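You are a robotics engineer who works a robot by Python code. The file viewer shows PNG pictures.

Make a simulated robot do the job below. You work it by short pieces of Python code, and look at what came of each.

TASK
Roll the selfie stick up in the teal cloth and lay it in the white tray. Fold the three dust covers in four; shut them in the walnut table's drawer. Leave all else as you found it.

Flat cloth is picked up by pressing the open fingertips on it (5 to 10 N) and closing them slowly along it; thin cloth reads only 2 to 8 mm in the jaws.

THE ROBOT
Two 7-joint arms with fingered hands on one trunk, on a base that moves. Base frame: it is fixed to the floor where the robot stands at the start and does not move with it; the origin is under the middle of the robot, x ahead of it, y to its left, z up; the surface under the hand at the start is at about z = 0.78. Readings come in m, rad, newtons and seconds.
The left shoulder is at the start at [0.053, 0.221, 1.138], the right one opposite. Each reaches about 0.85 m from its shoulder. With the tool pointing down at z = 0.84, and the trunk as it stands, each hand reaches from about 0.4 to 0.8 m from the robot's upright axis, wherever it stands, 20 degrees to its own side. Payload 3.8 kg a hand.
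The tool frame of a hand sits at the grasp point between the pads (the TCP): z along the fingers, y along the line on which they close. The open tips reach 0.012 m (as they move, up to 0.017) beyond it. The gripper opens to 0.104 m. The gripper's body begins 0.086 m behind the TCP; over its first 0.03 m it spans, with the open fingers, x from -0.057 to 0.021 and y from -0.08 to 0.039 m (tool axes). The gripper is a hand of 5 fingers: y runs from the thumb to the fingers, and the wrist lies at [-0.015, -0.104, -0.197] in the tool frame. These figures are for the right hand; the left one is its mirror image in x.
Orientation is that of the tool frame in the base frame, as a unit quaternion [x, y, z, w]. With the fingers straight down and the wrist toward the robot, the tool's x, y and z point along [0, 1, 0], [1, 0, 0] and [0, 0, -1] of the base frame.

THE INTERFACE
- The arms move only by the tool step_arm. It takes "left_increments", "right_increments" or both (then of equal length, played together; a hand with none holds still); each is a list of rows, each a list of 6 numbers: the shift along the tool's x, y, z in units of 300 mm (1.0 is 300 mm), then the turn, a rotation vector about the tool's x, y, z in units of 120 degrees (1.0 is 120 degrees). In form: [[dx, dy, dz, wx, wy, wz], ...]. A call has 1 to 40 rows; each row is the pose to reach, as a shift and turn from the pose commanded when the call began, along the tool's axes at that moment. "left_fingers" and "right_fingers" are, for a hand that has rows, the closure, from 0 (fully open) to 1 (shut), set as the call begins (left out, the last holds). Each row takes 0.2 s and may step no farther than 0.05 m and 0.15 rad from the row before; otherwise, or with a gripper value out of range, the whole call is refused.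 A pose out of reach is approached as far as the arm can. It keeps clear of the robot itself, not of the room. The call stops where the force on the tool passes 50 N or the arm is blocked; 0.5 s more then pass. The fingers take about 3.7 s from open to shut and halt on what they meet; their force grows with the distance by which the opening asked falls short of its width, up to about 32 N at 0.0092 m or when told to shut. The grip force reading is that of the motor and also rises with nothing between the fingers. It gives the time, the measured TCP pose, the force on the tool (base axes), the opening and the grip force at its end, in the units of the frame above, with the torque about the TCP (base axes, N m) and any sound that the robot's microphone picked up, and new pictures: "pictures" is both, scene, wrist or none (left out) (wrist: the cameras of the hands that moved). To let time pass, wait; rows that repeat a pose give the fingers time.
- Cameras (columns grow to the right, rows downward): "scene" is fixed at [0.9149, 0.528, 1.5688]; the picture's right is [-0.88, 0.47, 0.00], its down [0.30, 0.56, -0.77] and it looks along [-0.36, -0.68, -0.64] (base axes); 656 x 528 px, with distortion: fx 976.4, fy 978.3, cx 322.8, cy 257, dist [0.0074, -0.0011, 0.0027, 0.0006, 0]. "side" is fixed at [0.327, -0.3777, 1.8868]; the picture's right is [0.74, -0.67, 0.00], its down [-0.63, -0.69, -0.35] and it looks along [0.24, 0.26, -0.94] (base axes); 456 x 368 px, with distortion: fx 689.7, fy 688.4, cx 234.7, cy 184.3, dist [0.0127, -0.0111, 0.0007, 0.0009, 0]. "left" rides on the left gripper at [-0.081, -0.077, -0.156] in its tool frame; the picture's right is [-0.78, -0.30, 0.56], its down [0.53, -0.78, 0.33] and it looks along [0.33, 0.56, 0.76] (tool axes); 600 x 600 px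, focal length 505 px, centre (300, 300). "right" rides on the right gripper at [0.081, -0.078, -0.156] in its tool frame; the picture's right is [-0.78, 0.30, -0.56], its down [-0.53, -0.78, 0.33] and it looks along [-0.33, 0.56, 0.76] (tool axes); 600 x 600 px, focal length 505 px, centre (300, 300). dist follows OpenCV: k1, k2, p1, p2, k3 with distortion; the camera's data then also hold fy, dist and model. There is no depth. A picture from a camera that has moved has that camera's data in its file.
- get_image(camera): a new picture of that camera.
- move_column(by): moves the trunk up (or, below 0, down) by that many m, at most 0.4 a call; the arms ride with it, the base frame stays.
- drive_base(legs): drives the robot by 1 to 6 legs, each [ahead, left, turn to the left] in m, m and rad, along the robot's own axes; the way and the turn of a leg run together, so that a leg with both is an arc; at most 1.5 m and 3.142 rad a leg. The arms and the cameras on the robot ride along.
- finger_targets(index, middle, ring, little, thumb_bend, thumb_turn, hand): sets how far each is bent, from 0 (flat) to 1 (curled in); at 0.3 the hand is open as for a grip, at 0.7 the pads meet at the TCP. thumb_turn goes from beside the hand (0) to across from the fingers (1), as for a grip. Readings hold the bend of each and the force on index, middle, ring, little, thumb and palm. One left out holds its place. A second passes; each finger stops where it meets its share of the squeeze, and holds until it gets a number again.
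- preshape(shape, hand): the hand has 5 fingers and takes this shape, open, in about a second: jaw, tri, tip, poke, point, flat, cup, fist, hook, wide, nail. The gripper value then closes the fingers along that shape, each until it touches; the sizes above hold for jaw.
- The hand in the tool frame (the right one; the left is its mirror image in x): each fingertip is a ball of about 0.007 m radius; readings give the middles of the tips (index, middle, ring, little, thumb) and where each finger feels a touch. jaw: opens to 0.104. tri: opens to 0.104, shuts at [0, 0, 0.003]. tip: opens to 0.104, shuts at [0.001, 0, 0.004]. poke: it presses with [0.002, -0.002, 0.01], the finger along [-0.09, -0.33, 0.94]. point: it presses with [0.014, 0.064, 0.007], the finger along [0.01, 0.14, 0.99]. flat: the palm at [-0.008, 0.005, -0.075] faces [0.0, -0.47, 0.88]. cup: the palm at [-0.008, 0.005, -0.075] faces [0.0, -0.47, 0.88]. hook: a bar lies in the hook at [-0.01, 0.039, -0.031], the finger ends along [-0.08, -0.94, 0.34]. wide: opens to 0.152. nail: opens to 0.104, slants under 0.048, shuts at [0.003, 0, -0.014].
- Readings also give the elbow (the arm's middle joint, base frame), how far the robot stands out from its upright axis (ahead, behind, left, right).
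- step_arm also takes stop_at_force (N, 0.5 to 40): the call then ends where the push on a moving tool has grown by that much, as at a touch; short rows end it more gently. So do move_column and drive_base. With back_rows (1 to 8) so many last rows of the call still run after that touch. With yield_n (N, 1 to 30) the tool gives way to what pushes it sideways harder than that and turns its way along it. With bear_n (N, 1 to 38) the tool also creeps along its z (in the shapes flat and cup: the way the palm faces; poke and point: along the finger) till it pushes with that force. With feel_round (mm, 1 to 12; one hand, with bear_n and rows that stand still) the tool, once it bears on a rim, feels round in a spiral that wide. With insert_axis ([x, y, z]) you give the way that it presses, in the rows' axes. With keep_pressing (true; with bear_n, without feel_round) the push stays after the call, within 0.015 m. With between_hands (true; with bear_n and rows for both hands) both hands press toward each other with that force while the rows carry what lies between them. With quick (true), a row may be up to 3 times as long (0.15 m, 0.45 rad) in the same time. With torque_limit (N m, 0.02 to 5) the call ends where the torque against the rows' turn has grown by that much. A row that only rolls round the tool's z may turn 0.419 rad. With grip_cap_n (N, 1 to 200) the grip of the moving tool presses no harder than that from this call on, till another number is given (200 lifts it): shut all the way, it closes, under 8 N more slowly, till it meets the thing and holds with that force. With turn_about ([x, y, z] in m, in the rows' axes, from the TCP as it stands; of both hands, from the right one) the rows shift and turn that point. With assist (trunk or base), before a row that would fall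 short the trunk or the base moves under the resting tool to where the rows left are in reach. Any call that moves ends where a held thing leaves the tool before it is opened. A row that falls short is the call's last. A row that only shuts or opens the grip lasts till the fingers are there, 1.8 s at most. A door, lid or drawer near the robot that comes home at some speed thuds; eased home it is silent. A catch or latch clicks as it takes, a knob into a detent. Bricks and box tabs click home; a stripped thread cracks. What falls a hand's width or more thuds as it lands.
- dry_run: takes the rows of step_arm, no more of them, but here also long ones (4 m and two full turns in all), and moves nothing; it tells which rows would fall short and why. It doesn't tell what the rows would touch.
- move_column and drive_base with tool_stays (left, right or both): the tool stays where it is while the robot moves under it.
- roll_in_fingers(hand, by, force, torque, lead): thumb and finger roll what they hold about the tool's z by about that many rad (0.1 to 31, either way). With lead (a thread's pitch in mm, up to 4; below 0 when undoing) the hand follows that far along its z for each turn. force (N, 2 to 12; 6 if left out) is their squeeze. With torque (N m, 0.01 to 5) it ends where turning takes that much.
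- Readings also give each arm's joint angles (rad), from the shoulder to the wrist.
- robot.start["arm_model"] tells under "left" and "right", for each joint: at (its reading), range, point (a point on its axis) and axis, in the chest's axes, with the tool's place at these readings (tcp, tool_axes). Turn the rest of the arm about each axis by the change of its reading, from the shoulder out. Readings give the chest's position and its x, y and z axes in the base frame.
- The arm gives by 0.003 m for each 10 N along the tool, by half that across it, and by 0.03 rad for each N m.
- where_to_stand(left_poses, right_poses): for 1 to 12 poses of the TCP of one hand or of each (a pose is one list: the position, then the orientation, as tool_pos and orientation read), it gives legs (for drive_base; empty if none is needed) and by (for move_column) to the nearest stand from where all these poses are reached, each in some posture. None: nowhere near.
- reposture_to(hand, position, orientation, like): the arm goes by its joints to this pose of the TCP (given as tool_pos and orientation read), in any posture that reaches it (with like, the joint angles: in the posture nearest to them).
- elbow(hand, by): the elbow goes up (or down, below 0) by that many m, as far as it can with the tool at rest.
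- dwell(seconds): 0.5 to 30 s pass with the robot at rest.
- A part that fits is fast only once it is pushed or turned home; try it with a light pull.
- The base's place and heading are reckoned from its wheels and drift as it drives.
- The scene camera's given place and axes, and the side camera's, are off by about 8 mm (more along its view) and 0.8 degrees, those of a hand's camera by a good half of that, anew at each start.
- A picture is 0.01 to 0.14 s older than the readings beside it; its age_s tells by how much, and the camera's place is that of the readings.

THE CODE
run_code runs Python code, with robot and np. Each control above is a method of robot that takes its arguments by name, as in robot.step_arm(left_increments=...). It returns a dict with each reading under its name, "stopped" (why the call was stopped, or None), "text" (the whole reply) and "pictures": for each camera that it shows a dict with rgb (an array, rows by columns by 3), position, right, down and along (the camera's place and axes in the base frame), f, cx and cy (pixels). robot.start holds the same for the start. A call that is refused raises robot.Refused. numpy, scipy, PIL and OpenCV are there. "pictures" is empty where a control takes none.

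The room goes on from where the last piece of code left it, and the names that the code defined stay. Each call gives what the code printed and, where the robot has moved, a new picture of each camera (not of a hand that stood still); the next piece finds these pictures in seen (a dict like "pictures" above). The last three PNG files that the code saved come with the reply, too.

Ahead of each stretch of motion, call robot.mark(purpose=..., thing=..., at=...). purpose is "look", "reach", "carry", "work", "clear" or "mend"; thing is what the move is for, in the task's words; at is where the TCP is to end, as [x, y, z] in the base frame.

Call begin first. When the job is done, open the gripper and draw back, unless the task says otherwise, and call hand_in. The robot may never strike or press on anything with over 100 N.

Request:
begin()

```text
The code runs in /workdir/runs/start0.
clock: 0.0
left_tool_pos: [0.5052, 0.0358, 0.9721]
left_orientation: [0.705, 0.71, -0.003, -0.002]
left_ft_force: [0.0, 0.0, 0.0]
left_moment: [0.0, 0.0, 0.0]
left_finger_gap: 0.1038
left_grip_force: 0.1
left_shape: jaw
left_bend: [0.3, 0.3, 0.3, 0.3, 0.3, 0.97]
left_finger forces: [0.1, 0.1, 0.0, 0.0, 0.0, 0.0]
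left_fingertips: [[-0.0053, 0.0586, 0.0035], [0.0117, 0.0582, 0.0037], [0.0275, 0.0602, 0.0006], [0.0429, 0.0573, -0.0196], [-0.0001, -0.0592, 0.0022]]
left_joint angles: [1.443, 0.557, -1.19, 1.986, 0.81, -1.695, 1.234]
left_elbow: [0.308, 0.3523, 1.0762]
right_tool_pos: [0.4683, -0.3667, 0.9236]
right_orientation: [0.704, 0.71, 0.002, 0.002]
right_ft_force: [0.0, 0.0, 0.0]
right_moment: [0.0, 0.0, 0.0]
right_finger_gap: 0.1038
right_grip_force: 0.0
right_shape: jaw
right_bend: [0.3, 0.3, 0.3, 0.3, 0.3, 0.97]
right_finger forces: [0.0, 0.1, 0.0, 0.1, 0.0, 0.0]
right_fingertips: [[0.0063, 0.0584, 0.0031], [-0.0119, 0.0589, 0.0046], [-0.0281, 0.0583, 0.0], [-0.0431, 0.0574, -0.0187], [0.0001, -0.0587, 0.0021]]
right_joint angles: [-0.138, 1.318, 0.349, 2.147, 1.087, -1.164, 0.51]
right_elbow: [0.0621, -0.506, 1.07]
trunk travel left (down, up): [-0.217, 0.239]
robot x, y, heading: [0.0026, 0.002, -0.001]
stands out: [0.58, 0.32, 0.42, 0.58]
chest position: [0.0138, -0.0001, 1.1437]
chest axes: [[0.9886, 0.0, -0.1508], [0.0, 1.0, 0.0001], [0.1508, -0.0001, 0.9886]]
at 0 s; pictures: scene, right, left, side
```

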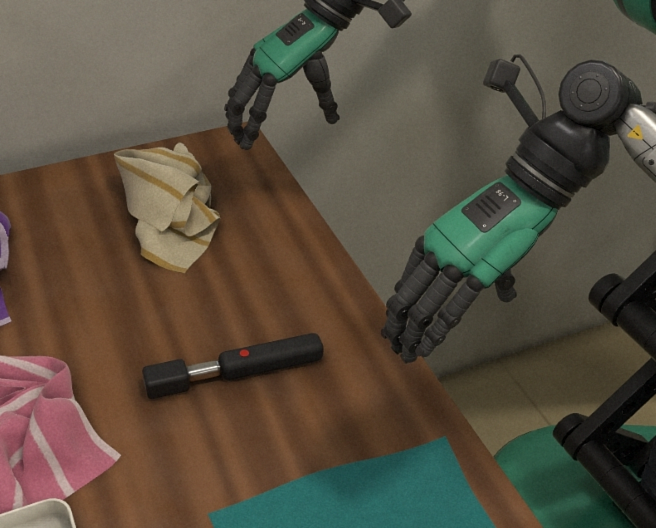

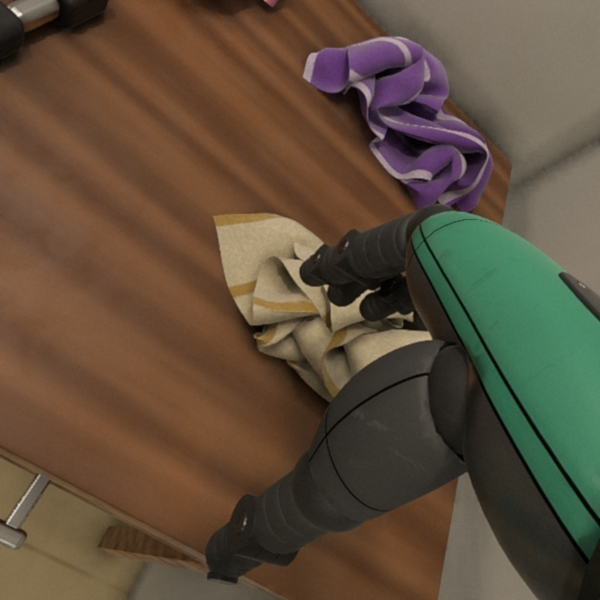

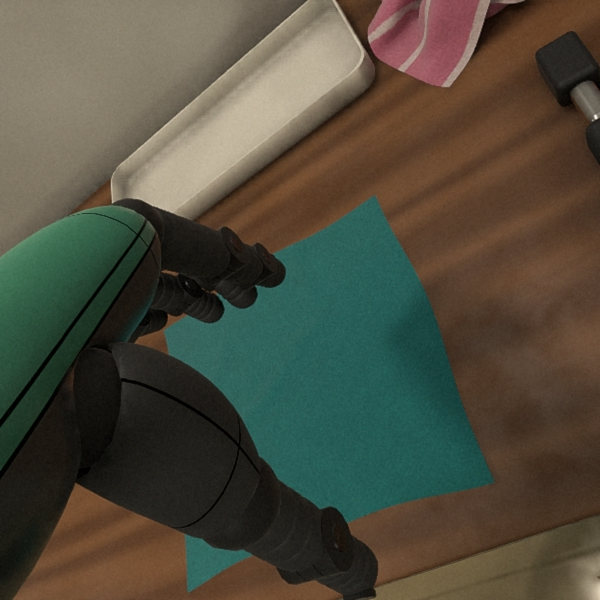

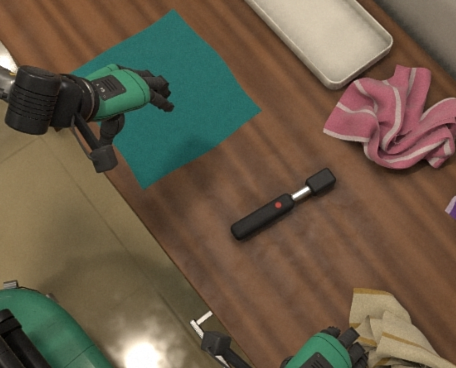

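```python
import numpy as np, cv2, os, json
from PIL import Image
from scipy.spatial.transform import Rotation as Rot
print(os.getcwd())
S=robot.start
for k,v in S.items():
    if k not in('pictures','text'): print(k, v)
for c,p in S['pictures'].items():
    print(c,{k:(v if k!='rgb' else v.shape) for k,v in p.items()})
print([m for m in dir(robot) if not m.startswith('_')])
```

```text
/workdir/runs/start0
stopped None
clock 0.0
left_tool_pos [0.5052, 0.0358, 0.9721]
left_orientation [0.705, 0.71, -0.003, -0.002]
left_ft_force [0.0, 0.0, 0.0]
left_moment [0.0, 0.0, 0.0]
left_finger_gap 0.1038
left_grip_force 0.1
left_shape jaw
left_bend [0.3, 0.3, 0.3, 0.3, 0.3, 0.97]
left_finger forces [0.1, 0.1, 0.0, 0.0, 0.0, 0.0]
left_fingertips [[-0.0053, 0.0586, 0.0035], [0.0117, 0.0582, 0.0037], [0.0275, 0.0602, 0.0006], [0.0429, 0.0573, -0.0196], [-0.0001, -0.0592, 0.0022]]
left_joint angles [1.443, 0.557, -1.19, 1.986, 0.81, -1.695, 1.234]
left_elbow [0.308, 0.3523, 1.0762]
right_tool_pos [0.4683, -0.3667, 0.9236]
right_orientation [0.704, 0.71, 0.002, 0.002]
right_ft_force [0.0, 0.0, 0.0]
right_moment [0.0, 0.0, 0.0]
right_finger_gap 0.1038
right_grip_force 0.0
right_shape jaw
right_bend [0.3, 0.3, 0.3, 0.3, 0.3, 0.97]
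right_finger forces [0.0, 0.1, 0.0, 0.1, 0.0, 0.0]
right_fingertips [[0.0063, 0.0584, 0.0031], [-0.0119, 0.0589, 0.0046], [-0.0281, 0.0583, 0.0], [-0.0431, 0.0574, -0.0187], [0.0001, -0.0587, 0.0021]]
right_joint angles [-0.138, 1.318, 0.349, 2.147, 1.087, -1.164, 0.51]
right_elbow [0.0621, -0.506, 1.07]
trunk travel left (down, up) [-0.217, 0.239]
robot x, y, heading [0.0026, 0.002, -0.001]
stands out [0.58, 0.32, 0.42, 0.58]
chest position [0.0138, -0.0001, 1.1437]
chest axes [[0.9886, 0.0, -0.1508], [0.0, 1.0, 0.0001], [0.1508, -0.0001, 0.9886]]
arm_model {'left': {'at': [1.44304, 0.55711, -1.19031, 1.98653, 0.81036, -1.69506, 1.23447], 'range': [[-1.15192, 2.96706], [-0.40143, 2.56563], [-2.56563, 2.56563], [0.03491, 2.51327], [-2.86234, 2.86234], [-2.00713, 2.00713], [-3.00197, 3.00197]], 'point': [[0.0397, 0.1522, 0.0002], [0.0397, 0.2212, 0.0002], [0.1135, 0.2675, -0.0093], [0.3014, 0.3523, -0.0223], [0.3461, 0.2591, 0.0124], [0.3793, 0.0507, 0.0845], [0.4184, 0.0508, 0.0459]], 'axis': [[0.0, -1.0, 0.0001], [0.1273, 0.0001, 0.9919], [-0.8419, -0.5287, 0.1081], [0.0766, -0.3153, -0.9459], [-0.1486, 0.9345, -0.3235], [-0.6616, -0.3371, -0.6698], [-0.7109, -0.0023, 0.7033]], 'slides': [False, False, False, False, False, False, False], 'tcp': [0.5112, 0.0359, -0.0955], 'tool_axes': [[-0.0069, 1.0, -0.0037], [0.9895, 0.0074, 0.1445], [0.1445, -0.0027, -0.9895]]}, 'right': {'at': [-0.13858, 1.31807, 0.34959, 2.14623, 1.08821, -1.16431, 0.50894], 'range': [[-1.15192, 2.96706], [-0.40143, 2.56563], [-2.56563, 2.56563], [0.03491, 2.51327], [-2.86234, 2.86234], [-2.00713, 2.00713], [-3.00197, 3.00197]], 'point': [[0.0397, -0.152, 0.0002], [0.0397, -0.221, 0.0002], [0.0367, -0.3058, -0.0215], [0.0585, -0.5063, -0.0662], [0.1613, -0.4839, -0.0375], [0.3481, -0.3824, 0.0298],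 [0.3877, -0.3822, -0.0084]], 'axis': [[0.0, -1.0, 0.0001], [-0.9905, 0.0, 0.1378], [-0.0345, -0.9682, -0.2477], [-0.2138, -0.2349, 0.9482], [0.8378, 0.4551, 0.3017], [0.3458, -0.8698, 0.3519], [0.7194, 0.0049, -0.6946]], 'slides': [False, False, False, False, False, False, False], 'tcp': [0.482, -0.3666, -0.1487], 'tool_axes': [[-0.0084, 1.0, -0.0016], [0.9876, 0.0085, 0.1565], [0.1565, -0.0002, -0.9877]]}}
scene {'position': array([0.9149, 0.528 , 1.5688]), 'right': array([-0.883 ,  0.4693,  0.    ]), 'down': array([ 0.2982,  0.5611, -0.7722]), 'along': array([-0.3624, -0.6818, -0.6354]), 'f': 976.4, 'cx': 322.8, 'cy': 257.0, 'fy': 978.3, 'dist': array([ 0.0074, -0.0011,  0.0027,  0.0006,  0.    ]), 'model': 'radial', 'age_s': 0.024, 'rgb': (528, 656, 3)}
right {'position': array([ 0.3897, -0.2869,  1.0792]), 'right': array([ 0.2991, -0.7742,  0.5579]), 'down': array([-0.7708, -0.5407, -0.337 ]), 'along': array([ 0.5626, -0.3292, -0.7584]), 'f': 505.2, 'cx': 300.0, 'cy': 300.0, 'age_s': 0.021, 'rgb': (600, 600, 3)}
left {'position': array([ 0.4294, -0.0456,  1.128 ]), 'right': array([-0.2946, -0.7791, -0.5535]), 'down': array([-0.7826,  0.529 , -0.3281]), 'along': array([ 0.5484,  0.3366, -0.7655]), 'f': 505.2, 'cx': 300.0, 'cy': 300.0, 'age_s': 0.047, 'rgb': (600, 600, 3)}
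side {'position': array([ 0.327 , -0.3777,  1.8868]), 'right': array([ 0.7412, -0.6713,  0.    ]), 'down': array([-0.6278, -0.6931, -0.3544]), 'along': array([ 0.2379,  0.2626, -0.9351]), 'f': 689.7, 'cx': 234.7, 'cy': 184.3, 'fy': 688.4, 'dist': array([ 0.0127, -0.0111,  0.0007,  0.0009,  0.    ]), 'model': 'radial', 'age_s': 0.019, 'rgb': (368, 456, 3)}
['Refused', 'start']
at 0 s; pictures: none, as the robot has not moved
```

```python
from PIL import ImageDraw
def proj(p,P):
    P=np.asarray(P,float); d=P-np.asarray(p['position'])
    x=d@np.asarray(p['right']); y=d@np.asarray(p['down']); z=d@np.asarray(p['along'])
    zz=np.where(z>1e-3,z,np.nan)
    a=x/zz;b=y/zz
    if 'dist' in p and p['dist'] is not None:
        k1,k2,p1,p2,k3=p['dist']; r2=a*a+b*b; k=1+k1*r2+k2*r2*r2+k3*r2**3
        a,b=a*k+2*p1*a*b+p2*(r2+2*a*a), b*k+p1*(r2+2*b*b)+2*p2*a*b
    return np.stack([p['cx']+p['f']*a,p['cy']+p.get('fy',p['f'])*b],-1)
def ray(p,u,v):
    a=(u-p['cx'])/p['f']; b=(v-p['cy'])/p.get('fy',p['f'])
    if 'dist' in p and p['dist'] is not None:
        k1,k2,p1,p2,k3=p['dist']; a0,b0=a,b
        for _ in range(8):
            r2=a*a+b*b; k=1+k1*r2+k2*r2*r2+k3*r2**3
            a,b=(a0-2*p1*a*b-p2*(r2+2*a*a))/k,(b0-p1*(r2+2*b*b)-2*p2*a*b)/k
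    d=a*np.asarray(p['right'])+b*np.asarray(p['down'])+np.asarray(p['along'])
    return d/np.linalg.norm(d)
def onz(p,u,v,z=0.78):
    d=ray(p,u,v); o=np.asarray(p['position']); return o+d*(z-o[2])/d[2]
def tri(obs):
    A=np.zeros((3,3));b=np.zeros(3)
    for p,u,v in obs:
        d=ray(p,u,v);M=np.eye(3)-np.outer(d,d);A+=M;b+=M@np.asarray(p['position'])
    X=np.linalg.solve(A,b)
    return X,[float(np.linalg.norm(proj(p,X)-[u,v])) for p,u,v in obs]
def ortho(p,xr=(0.25,1.05),yr=(-0.7,0.5),z=0.78,s=800,grid=0.1):
    # image: up=+x, left=+y
    H=int(round((xr[1]-xr[0])*s));W=int(round((yr[1]-yr[0])*s))
    X=xr[1]-(np.arange(H)+.5)/s; Y=yr[1]-(np.arange(W)+.5)/s
    P=np.stack(list(np.meshgrid(X,Y,indexing='ij'))+[np.full((H,W),z)],-1)
    uv=np.nan_to_num(proj(p,P),nan=-1e4).astype(np.float32)
    im=cv2.remap(np.ascontiguousarray(p['rgb']),uv[...,0],uv[...,1],cv2.INTER_CUBIC)
    I=Image.fromarray(im)
    if grid:
        D=ImageDraw.Draw(I,'RGBA')
        for x in np.arange(np.ceil(xr[0]/grid-1e-6)*grid,xr[1]+1e-6,grid):
            r=(xr[1]-x)*s; D.line([(0,r),(W,r)],fill=(255,255,255,70)); D.text((2,r+1),'%.2f'%x,fill=(255,255,0,255))
        for y in np.arange(np.ceil(yr[0]/grid-1e-6)*grid,yr[1]+1e-6,grid):
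            c=(yr[1]-y)*s; D.line([(c,0),(c,H)],fill=(255,255,255,70)); D.text((c+2,2),'%.2f'%y,fill=(255,255,0,255))
    return I
def up(p,box=None,k=2):
    I=Image.fromarray(p['rgb'])
    if box: I=I.crop(box)
    return I.resize((int(I.width*k),int(I.height*k)),Image.BICUBIC)
P0=S['pictures']
def hcat(ims):
    W=sum(i.width for i in ims);H=max(i.height for i in ims);o=Image.new('RGB',(W,H));x=0
    for i in ims:o.paste(i,(x,0));x+=i.width
    return o
def vcat(ims):
    W=max(i.width for i in ims);H=sum(i.height for i in ims);o=Image.new('RGB',(W,H));y=0
    for i in ims:o.paste(i,(0,y));y+=i.height
    return o
vcat([ortho(P0['scene']),ortho(P0['side'])]).save('a.png')
vcat([ortho(P0['left']),ortho(P0['right'])]).save('b.png')
up(P0['side'],k=3).save('c.png')
```

```text
at 0 s; pictures: a.png, b.png, c.png
```

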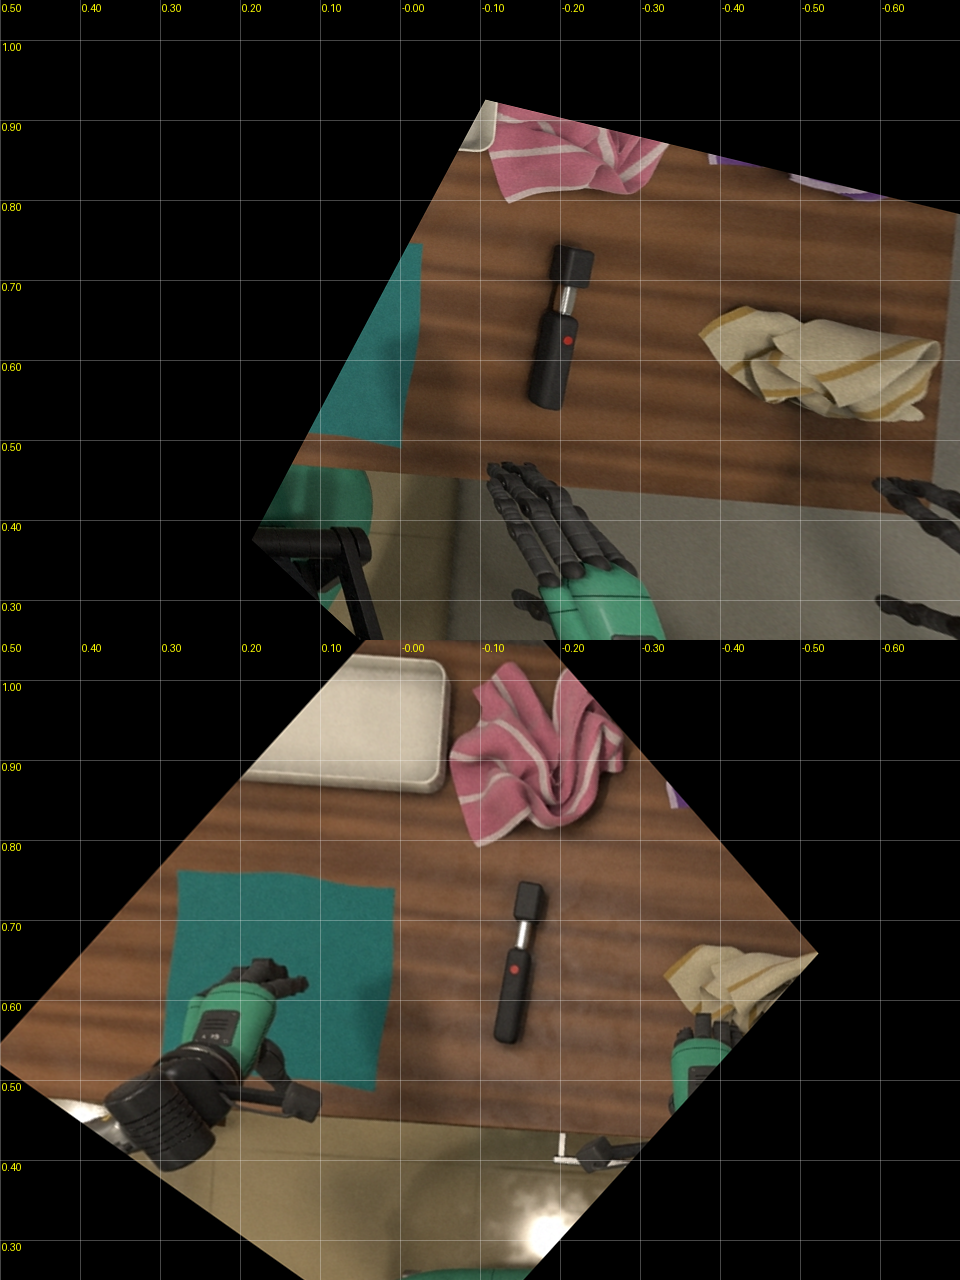

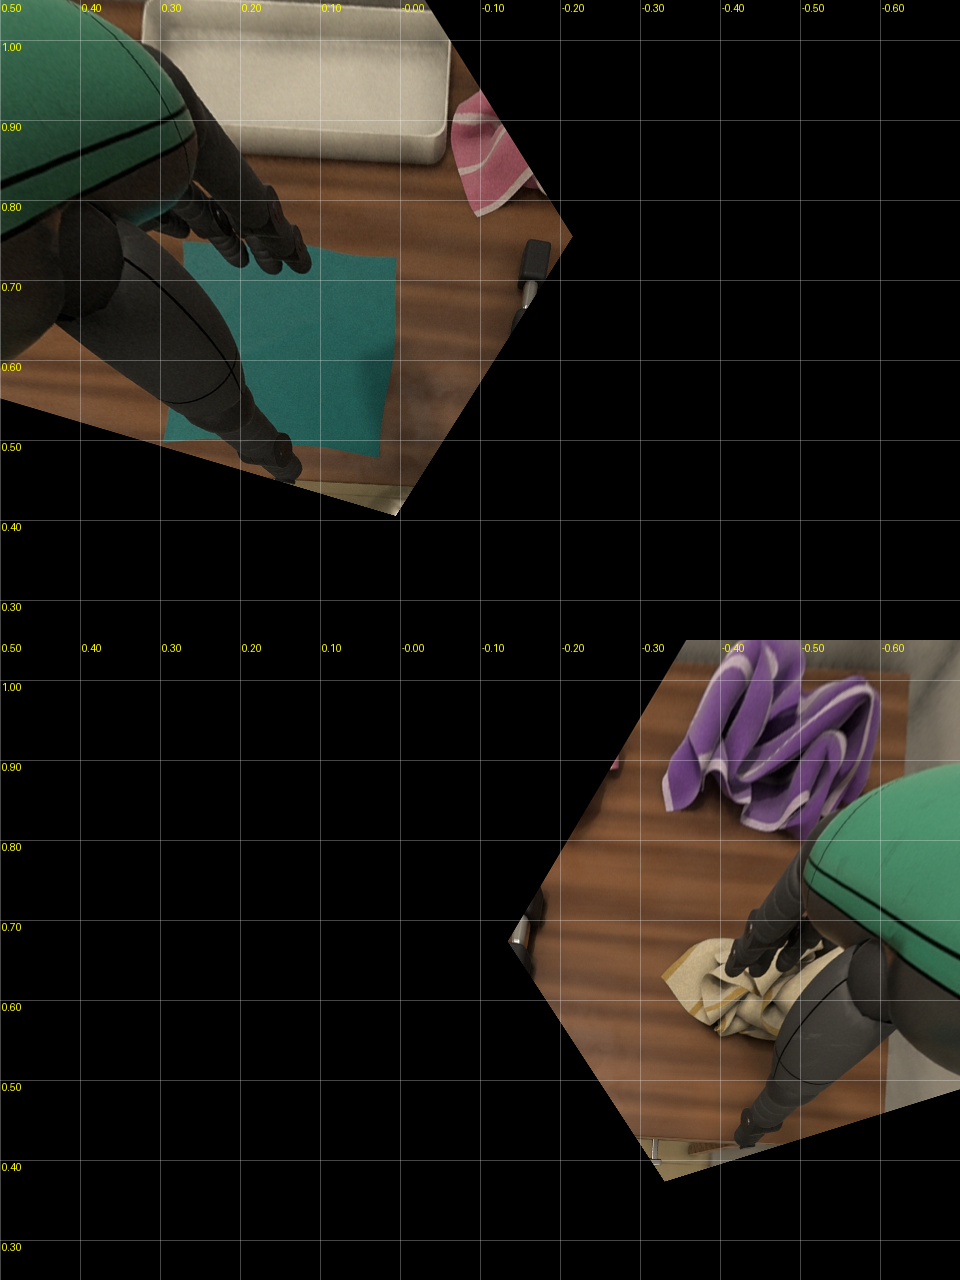

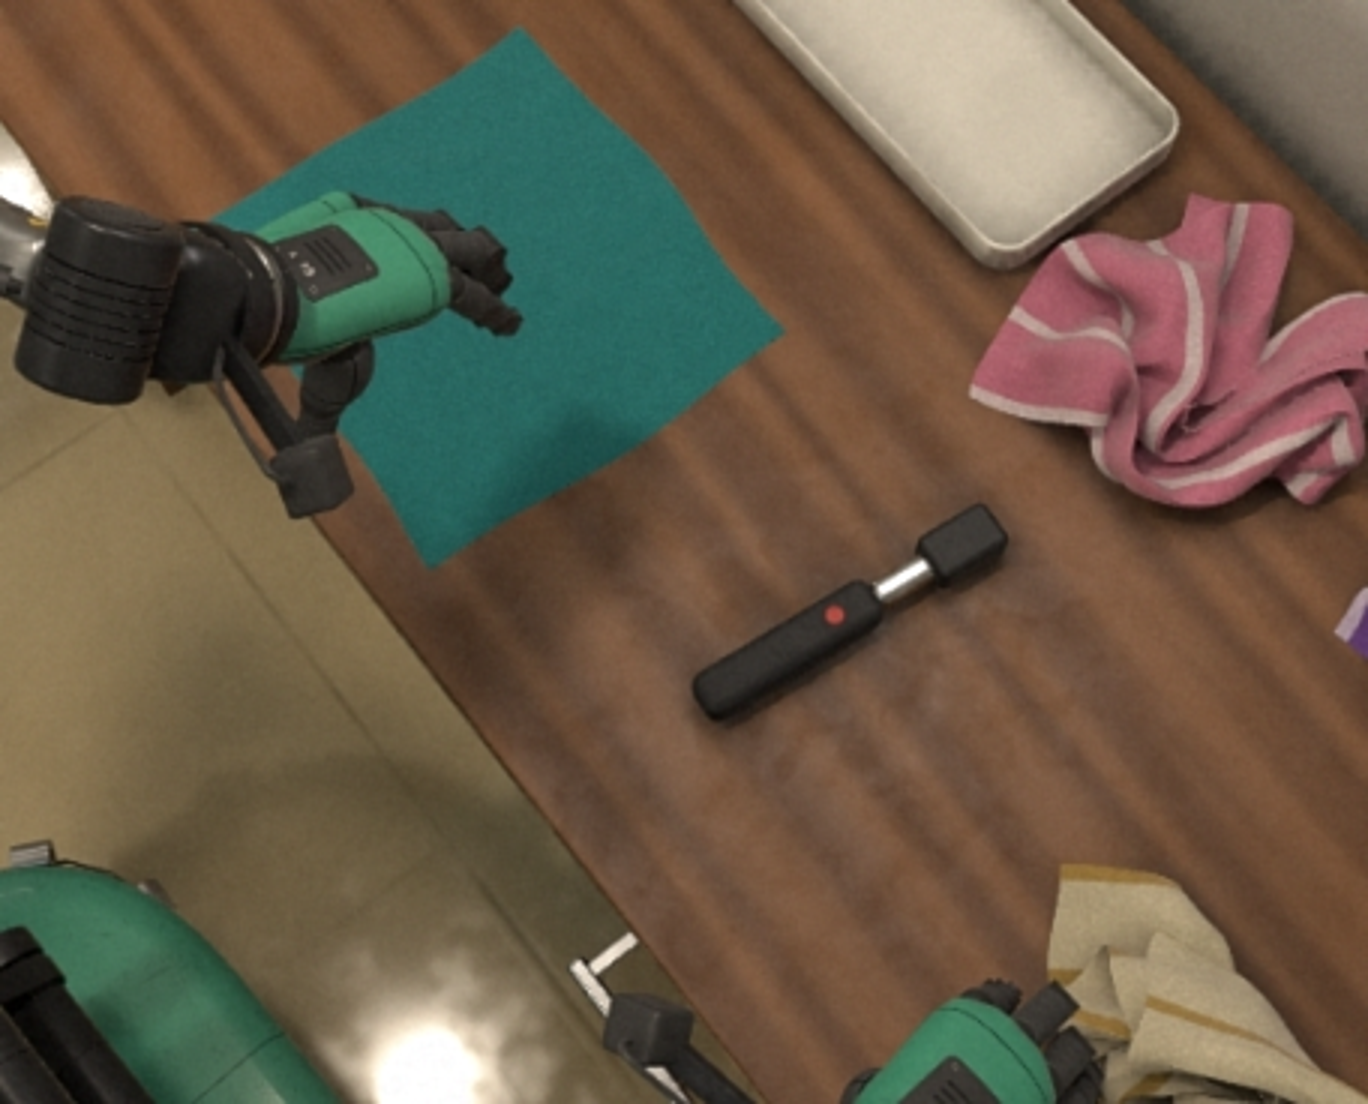

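```python
import time
def avg(cam,n=4):
    ps=[]
    for i in range(n):
        r=robot.get_image(camera=cam)
        ps.append(r['pictures'][cam])
    p=dict(ps[0]); p['rgb']=np.clip(np.mean([q['rgb'].astype(float) for q in ps],0)+.5,0,255).astype(np.uint8)
    return p
t=time.time()
r=robot.get_image(camera='scene'); print(r.keys(), r.get('text'), time.time()-t)
def zoom(p,box,k=4,step=20,gamma=1.0,pts=None):
    a=p['rgb']
    if gamma!=1: a=(255*(a/255.)**gamma).astype(np.uint8)
    I=Image.fromarray(a).crop(box); I=I.resize((int(I.width*k),int(I.height*k)),Image.BICUBIC)
    D=ImageDraw.Draw(I,'RGBA')
    if step:
        for u in range(int(np.ceil(box[0]/step))*step,box[2],step):
            c=(u-box[0]+.5)*k; D.line([(c,0),(c,I.height)],fill=(255,255,255,45)); D.text((c+2,1),str(u),fill=(255,255,0,255))
        for v in range(int(np.ceil(box[1]/step))*step,box[3],step):
            c=(v-box[1]+.5)*k; D.line([(0,c),(I.width,c)],fill=(255,255,255,45)); D.text((1,c+1),str(v),fill=(255,255,0,255))
    if pts is not None:
        for u,v in pts:
            c=((u-box[0]+.5)*k,(v-box[1]+.5)*k); D.ellipse([c[0]-3,c[1]-3,c[0]+3,c[1]+3],outline=(0,255,255,255))
    return I
zoom(P0['scene'],(130,320,340,410),6,gamma=0.6).save('a.png')
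zoom(P0['left'],(480,10,600,180),6,gamma=0.6).save('b.png')
zoom(P0['right'],(0,0,300,300),4,gamma=0.6).save('c.png')
```

```text
dict_keys(['stopped', 'text', 'taken', 'pictures']) taken 0.7561037540435791
at 0 s; pictures: a.png, b.png, c.png
```

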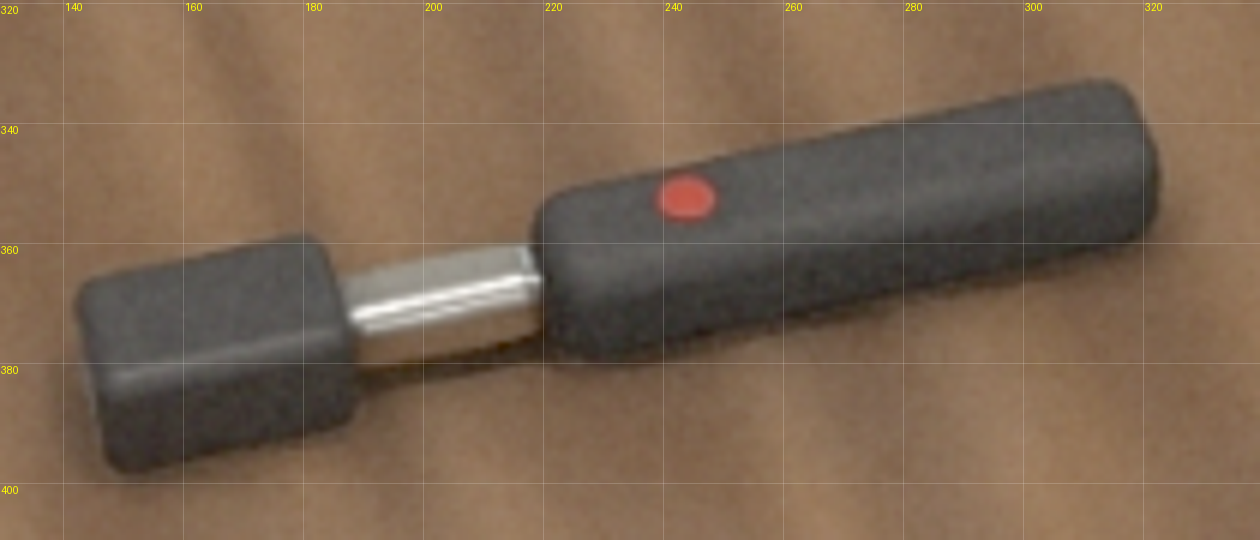

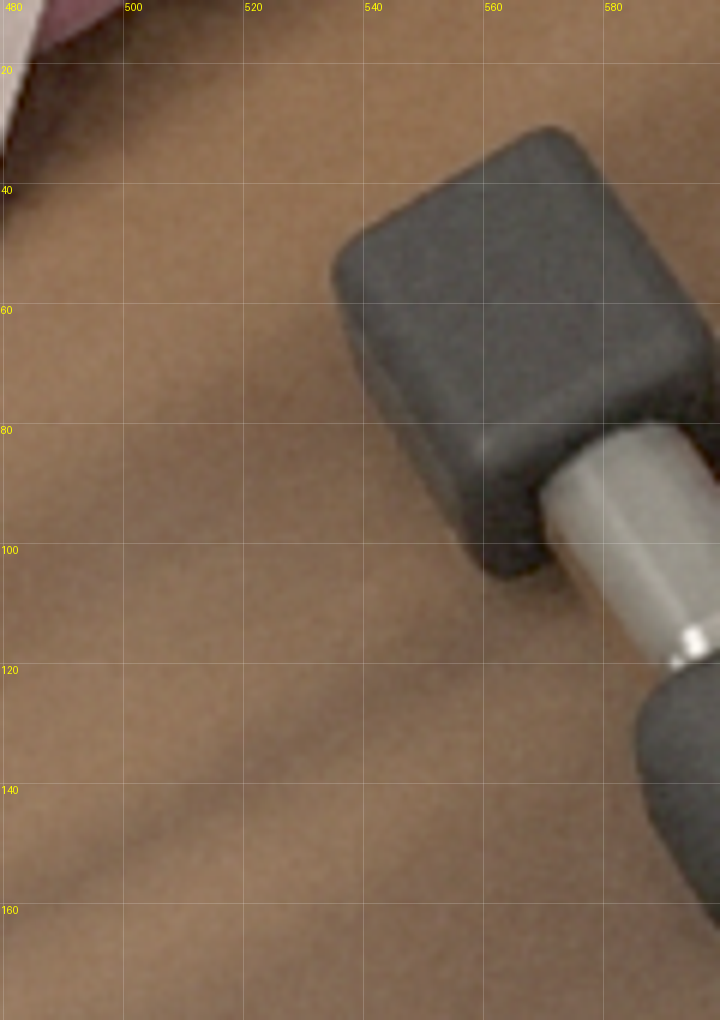

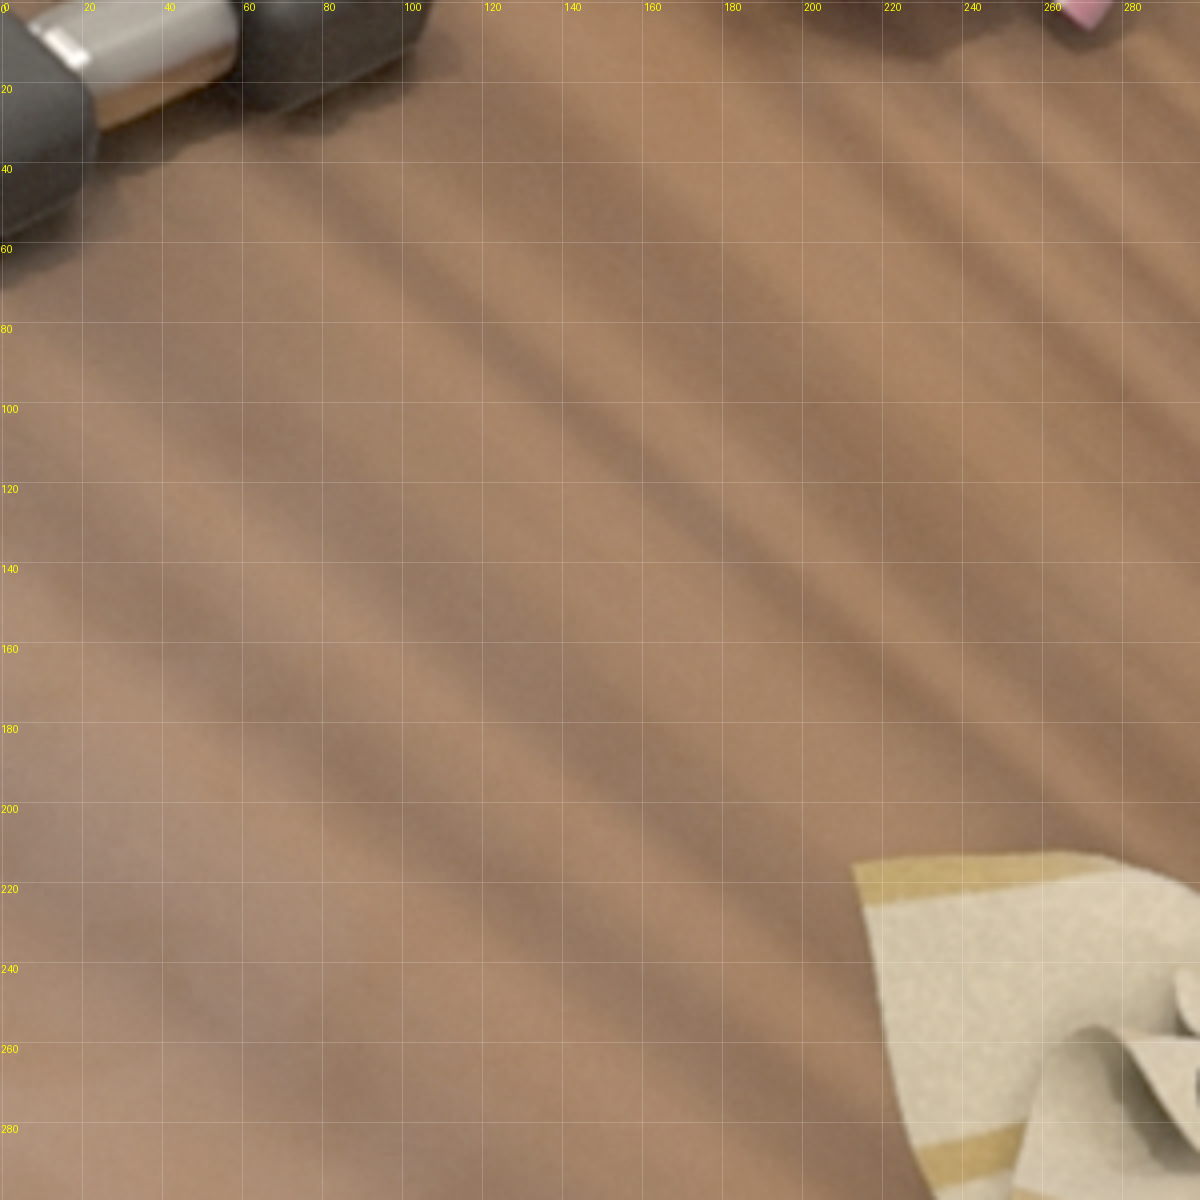

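```python
def montage(items,half=12,k=10,cols=5,gamma=0.7):
    tiles=[]
    for name,p,u,v in items:
        iu,iv=int(round(u)),int(round(v))
        I=zoom(p,(iu-half,iv-half,iu+half,iv+half),k,step=5,gamma=gamma,pts=[(u,v)])
        ImageDraw.Draw(I).text((5,I.height-12),name,fill=(255,255,255)); tiles.append(I)
    return vcat([hcat(tiles[i:i+cols]) for i in range(0,len(tiles),cols)])
obs0={'tFR':{'scene':(210,513),'side':(261.5,109.7),'left':(375,196)},
'tNR':{'scene':(446,436.5),'side':(143,189),'left':(494,482)},
'tFL':{'side':(173.5,9),'left':(164,330)},
'pink':{'scene':(121,456),'side':(323,131.5),'left':(447,87)},
'yel':{'scene':(185,273),'side':(353.5,288),'right':(212.5,215.5)},
'pur':{'scene':(10.5,321),'side':(445,211),'right':(303,77)},
'btn':{'scene':(243.8,352.5),'side':(278,204.7)},
}
montage([(n+' '+c,P0[c],*uv) for n,d in obs0.items() for c,uv in d.items()]).save('a.png')
zoom(P0['scene'],(200,0,656,400),3,gamma=0.6).save('b.png')
zoom(P0['right'],(0,400,300,600),4,gamma=0.6).save('c.png')
```

```text
at 0 s; pictures: a.png, b.png, c.png
```

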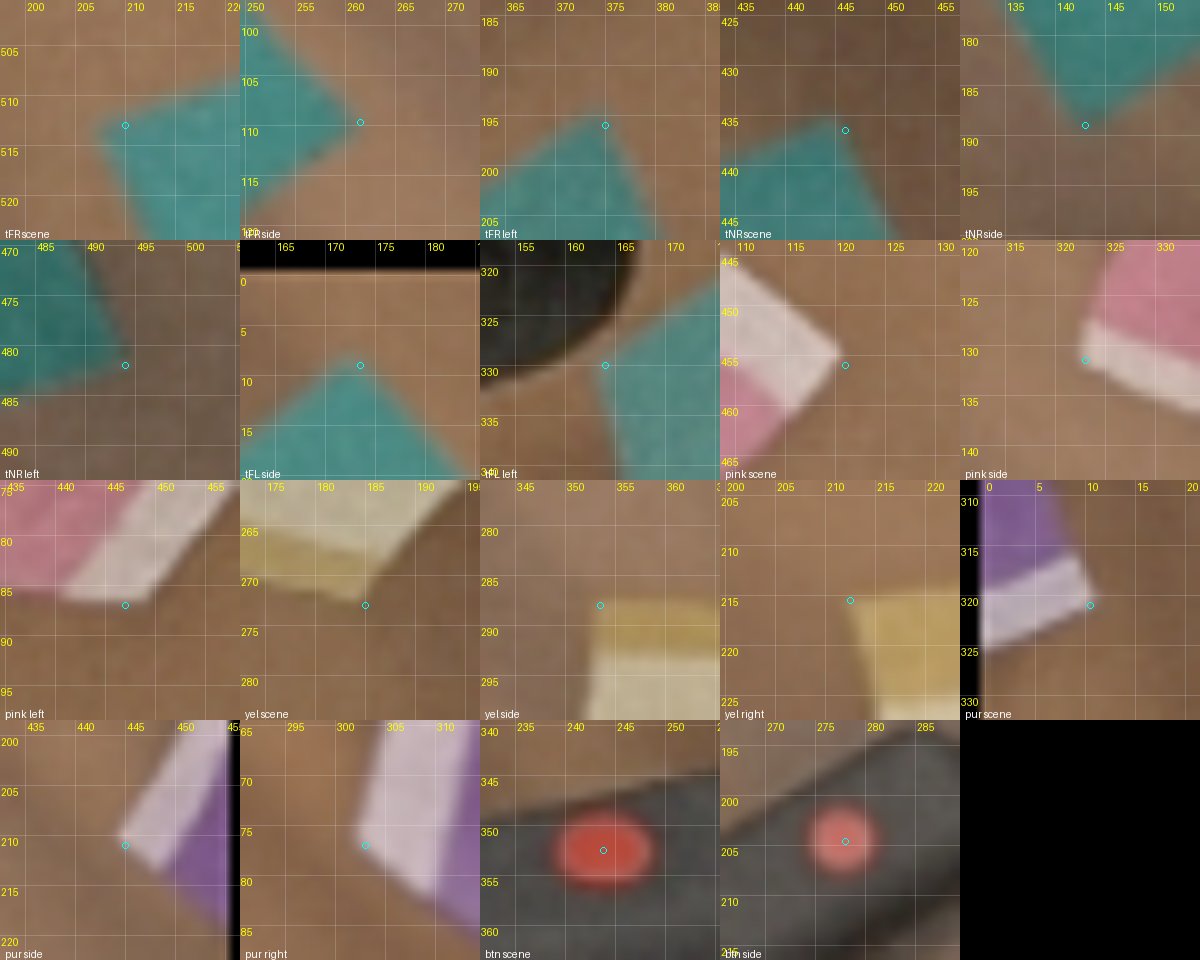

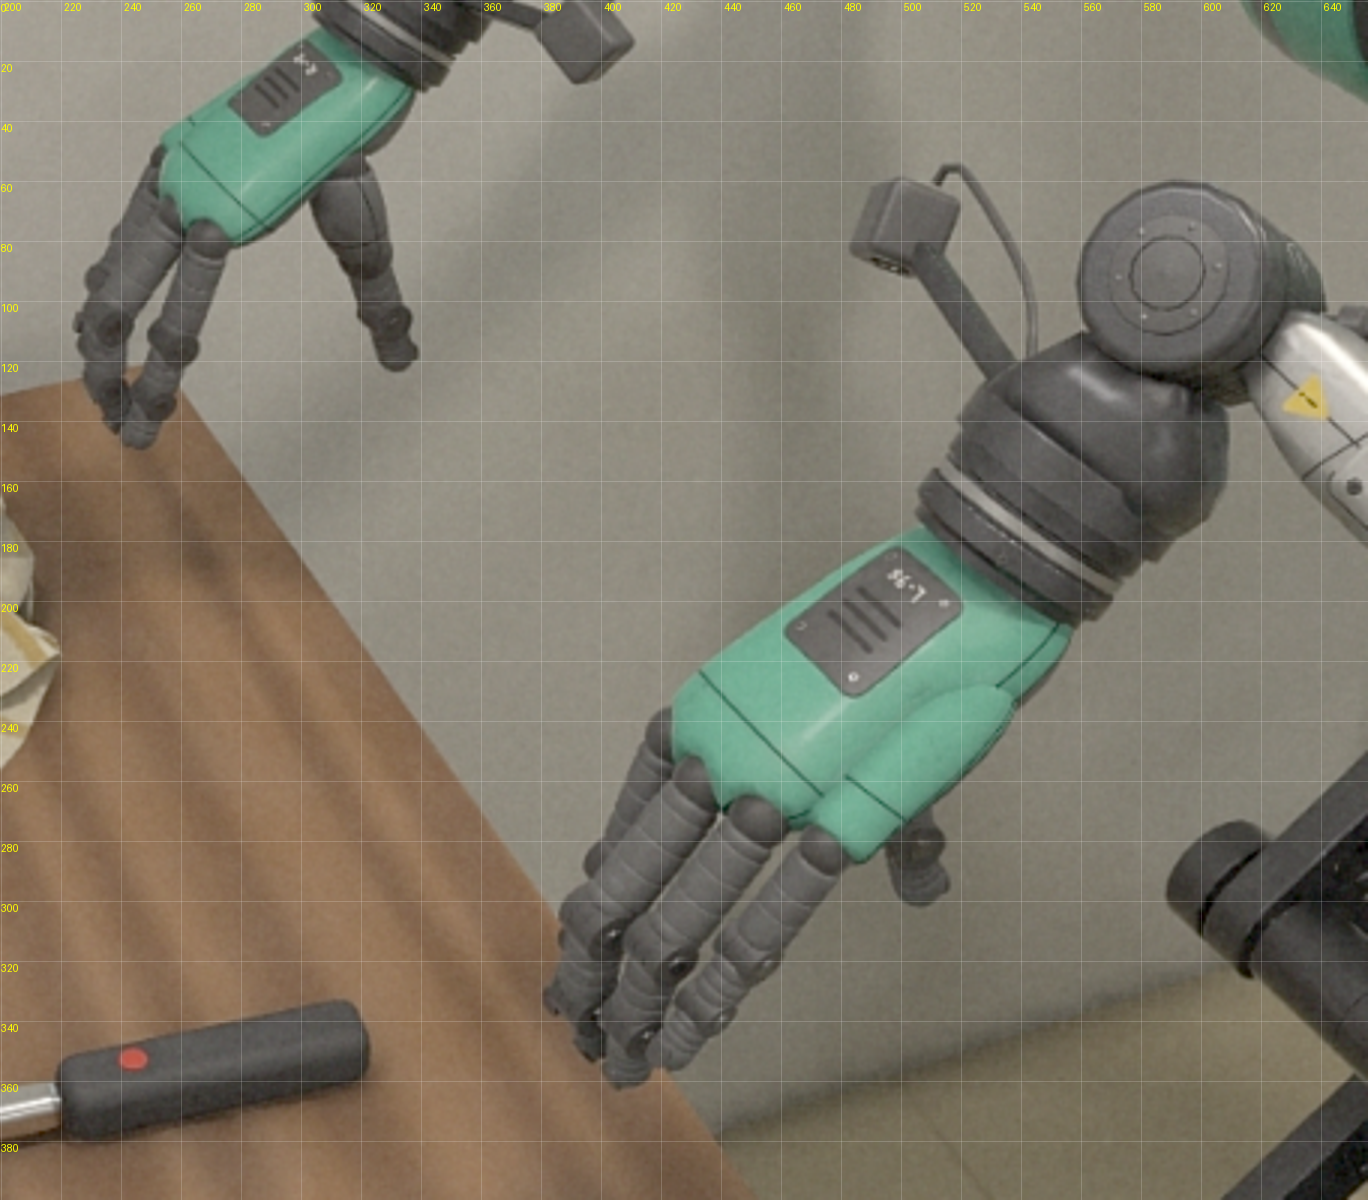

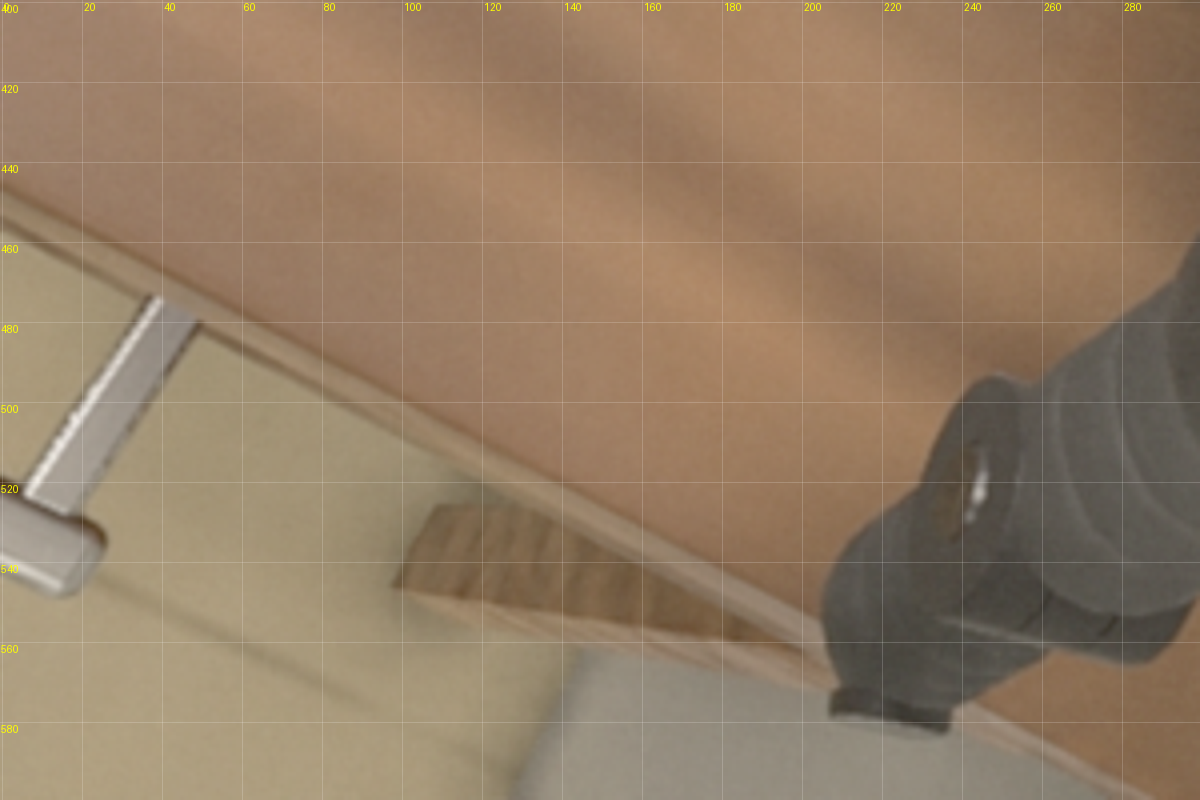

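```python
from scipy.optimize import least_squares
def tool(r,h): return np.array(r[h+'_tool_pos']),Rot.from_quat(r[h+'_orientation']).as_matrix()
def tips(r,h):
    p,R=tool(r,h); return p+np.array(r[h+'_fingertips'])@R.T
CAL={c:np.zeros(6) for c in('scene','side','left','right')}
def corr(p,x):
    q=dict(p); M=np.stack([p['right'],p['down'],p['along']],1)
    q['position']=np.asarray(p['position'])+M@x[:3]
    M2=M@Rot.from_rotvec(x[3:]).as_matrix()
    q['right'],q['down'],q['along']=M2.T
    return q
OBS=[ # name, cam, pic, u,v
]
def addobs(n,d,pics):
    for c,uv in d.items(): OBS.append((n,c,{k:v for k,v in pics[c].items() if k!='rgb'},uv[0],uv[1]))
o={'tFR':{'scene':(206.8,513.3),'side':(261,109.3),'left':(374,193.7)},
'tNR':{'scene':(444.8,435.3),'side':(143.3,189),'left':(494.4,480.8)},
'tFL':{'side':(173,7.8),'left':(162.7,329.5)},
'pink':{'scene':(120.7,454.7),'side':(322.2,131.8),'left':(449,86.6)},
'yel':{'scene':(184.3,272.4),'side':(352.8,287.3),'right':(212.3,215.2)},
'pur':{'scene':(11.1,320.8),'side':(444.2,210.2),'right':(302.2,76.5)},
'btn':{'scene':(243.6,352.3),'side':(277.6,204.4)},
'rth':{'scene':(331.5,116.5),'right':(221,557)},
'rix':{'scene':(246,142.5),'right':(313,272)},
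'lth':{'scene':(505.5,293),'left':(362,583)},
'lix':{'side':(169,106.5),'left':(271,271)},
'lring':{'scene':(409,354)},
}
for n,d in o.items(): addobs(n,d,P0)
KNOWN={'rth':tips(S,'right')[4],'rix':tips(S,'right')[0],'lth':tips(S,'left')[4],'lix':tips(S,'left')[0],'lring':tips(S,'left')[2]}
ONTAB={'tFR':0.001,'tNR':0.001,'tFL':0.001}
ZT=[0.78,0.01]
def solve(verbose=True):
    names=sorted({o[0] for o in OBS}); cams=list(CAL)
    X0=[]
    for n in names:
        if n in KNOWN: X0.append(KNOWN[n])
        else:
            ob=[(p,u,v) for m,c,p,u,v in OBS if m==n]
            X0.append(tri(ob)[0] if len(ob)>1 else onz(*ob[0]))
    x0=np.concatenate([np.zeros(24),[ZT[0]],np.ravel(X0)])
    def res(x):
        r=[]
        for i,c in enumerate(cams):
            s=0.6 if c in('left','right') else 1
            r+=list(x[6*i:6*i+6]/(s*np.array([.005,.005,.008,.009,.009,.009])))
        r.append((x[24]-ZT[0])/ZT[1])
        X=x[25:].reshape(-1,3)
        for n,c,p,u,v in OBS:
            i=cams.index(c); e=proj(corr(p,x[6*i:6*i+6]),X[names.index(n)])-[u,v]
            sg=(0.6 if c in('scene','side') else 1.5)
            if n in KNOWN: sg=1.5 if c in('scene','side') else 5
            r+=list(e/sg)
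        for n in names:
            if n in KNOWN: r+=list((X[names.index(n)]-KNOWN[n])/0.003)
            if n in ONTAB: r.append((X[names.index(n)][2]-x[24]-ONTAB[n])/0.001)
        return np.array(r)
    s=least_squares(res,x0,loss='soft_l1',f_scale=2)
    for i,c in enumerate(cams): CAL[c]=s.x[6*i:6*i+6]
    X=dict(zip(names,s.x[25:].reshape(-1,3)))
    if verbose:
        print('cost',s.cost,'table',s.x[24])
        for c in cams: print(c,np.round(CAL[c][:3]*1000,1),np.round(np.degrees(CAL[c][3:]),2))
        for n in names: print(n,X[n].round(4),(X[n]-KNOWN[n]).round(4) if n in KNOWN else '',[(c,(proj(corr(p,CAL[c]),X[n])-[u,v]).round(1).tolist()) for m,c,p,u,v in OBS if m==n])
    return X
np.set_printoptions(precision=4,suppress=True,linewidth=160)
X=solve()
```

```text
cost 11.928095196594938 table 0.7797208745124434
scene [11.   6.   1.2] [-0.7   0.4  -1.01]
side [0.4 1.7 6.2] [-0.17 -0.02 -0.25]
left [-0.8 -2.4  0.8] [ 0.33 -0.07  0.06]
right [2.3 1.4 1.1] [-0.25  0.15  0.07]
btn [ 0.6274 -0.1514  0.8053]  [('scene', [0.0, 0.0]), ('side', [0.0, -0.0])]
lix [0.5666 0.0313 0.9704] [0.0027 0.0004 0.0023] [('side', [0.1, 0.4]), ('left', [1.5, 3.2])]
lring [0.565  0.0634 0.9714] [-0.0002 -0.0003  0.0003] [('scene', [-0.0, 0.1])]
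lth [0.4452 0.0366 0.9706] [-0.0008  0.0013  0.0003] [('scene', [0.7, -0.1]), ('left', [1.5, -3.5])]
pink [ 0.7853 -0.0998  0.7799]  [('scene', [0.2, 0.2]), ('side', [0.1, -0.1]), ('left', [0.5, -0.9])]
pur [ 0.8352 -0.3397  0.78  ]  [('scene', [-0.1, 0.0]), ('side', [-0.3, -0.1]), ('right', [1.2, 0.5])]
rix [ 0.5258 -0.3611  0.9197] [-0.0008 -0.0012 -0.0011] [('scene', [0.4, 0.1]), ('right', [1.4, -2.8])]
rth [ 0.4088 -0.3661  0.9208] [-0.0008  0.001  -0.0004] [('scene', [0.1, 0.1]), ('right', [1.5, -0.2])]
tFL [0.7558 0.2716 0.7807]  [('side', [-0.1, -0.0]), ('left', [0.1, -0.2])]
tFR [0.7353 0.0033 0.7806]  [('scene', [0.2, -0.0]), ('side', [0.5, 0.0]), ('left', [-0.6, 0.0])]
tNR [0.4829 0.0261 0.7808]  [('scene', [-0.3, 0.0]), ('side', [-0.1, 0.3]), ('left', [-0.6, 0.6])]
yel [ 0.6277 -0.3301  0.7803]  [('scene', [-0.3, -0.2]), ('side', [-0.1, -0.0]), ('right', [-1.0, 0.4])]
at 0 s; pictures: none, as the robot has not moved
```

```python
def C(pics,c): return corr(pics[c],CAL[c])
c0={c:C(P0,c) for c in P0}
sc=corr(avg('scene',4),CAL['scene']); sd=corr(avg('side',6),CAL['side'])
hcat([ortho(sd,(0.5,0.8),(-0.25,-0.05),z=0.805,s=3000,grid=0.02),ortho(sc,(0.5,0.8),(-0.25,-0.05),z=0.805,s=3000,grid=0.02)]).save('a.png')
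ortho(sd,(0.35,1.1),(-0.55,0.55),s=1200,grid=0.05).save('b.png')
ortho(c0['right'],(0.35,1.1),(-0.7,-0.1),s=1400,grid=0.05).save('c.png')
for uv in [(0,446),(200,554)]: print('front edge R',onz(c0['right'],*uv))
for uv in [(260,130),(440,378),(535,520)]: print('front edge scene',onz(sc,*uv))
for uv in [(0,41),(105,174),(254,366)]: print('front edge side',onz(sd,*uv))
for uv in [(512,163),(438,598),(357,0)]: print('corner R',onz(c0['right'],*uv))
for uv in [(110,182),(0,262),(188,592)]: print('left',onz(c0['left'],*uv))
```

```text
front edge R [ 0.4303 -0.2973  0.78  ]
front edge R [ 0.4223 -0.4199  0.78  ]
front edge scene [ 0.4116 -0.5774  0.78  ]
front edge scene [ 0.4433 -0.0433  0.78  ]
front edge scene [0.4617 0.1499 0.78  ]
front edge side [0.4715 0.4295 0.78  ]
front edge side [0.4521 0.0916 0.78  ]
front edge side [ 0.4258 -0.3149  0.78  ]
corner R [ 1.0078 -0.6439  0.78  ]
corner R [ 0.4587 -0.6112  0.78  ]
corner R [ 1.024  -0.3508  0.78  ]
left [1.0506 0.3218 0.78  ]
left [1.1034 0.5996 0.78  ]
left [0.5025 0.2953 0.78  ]
at 0 s; pictures: a.png, b.png, c.png
```

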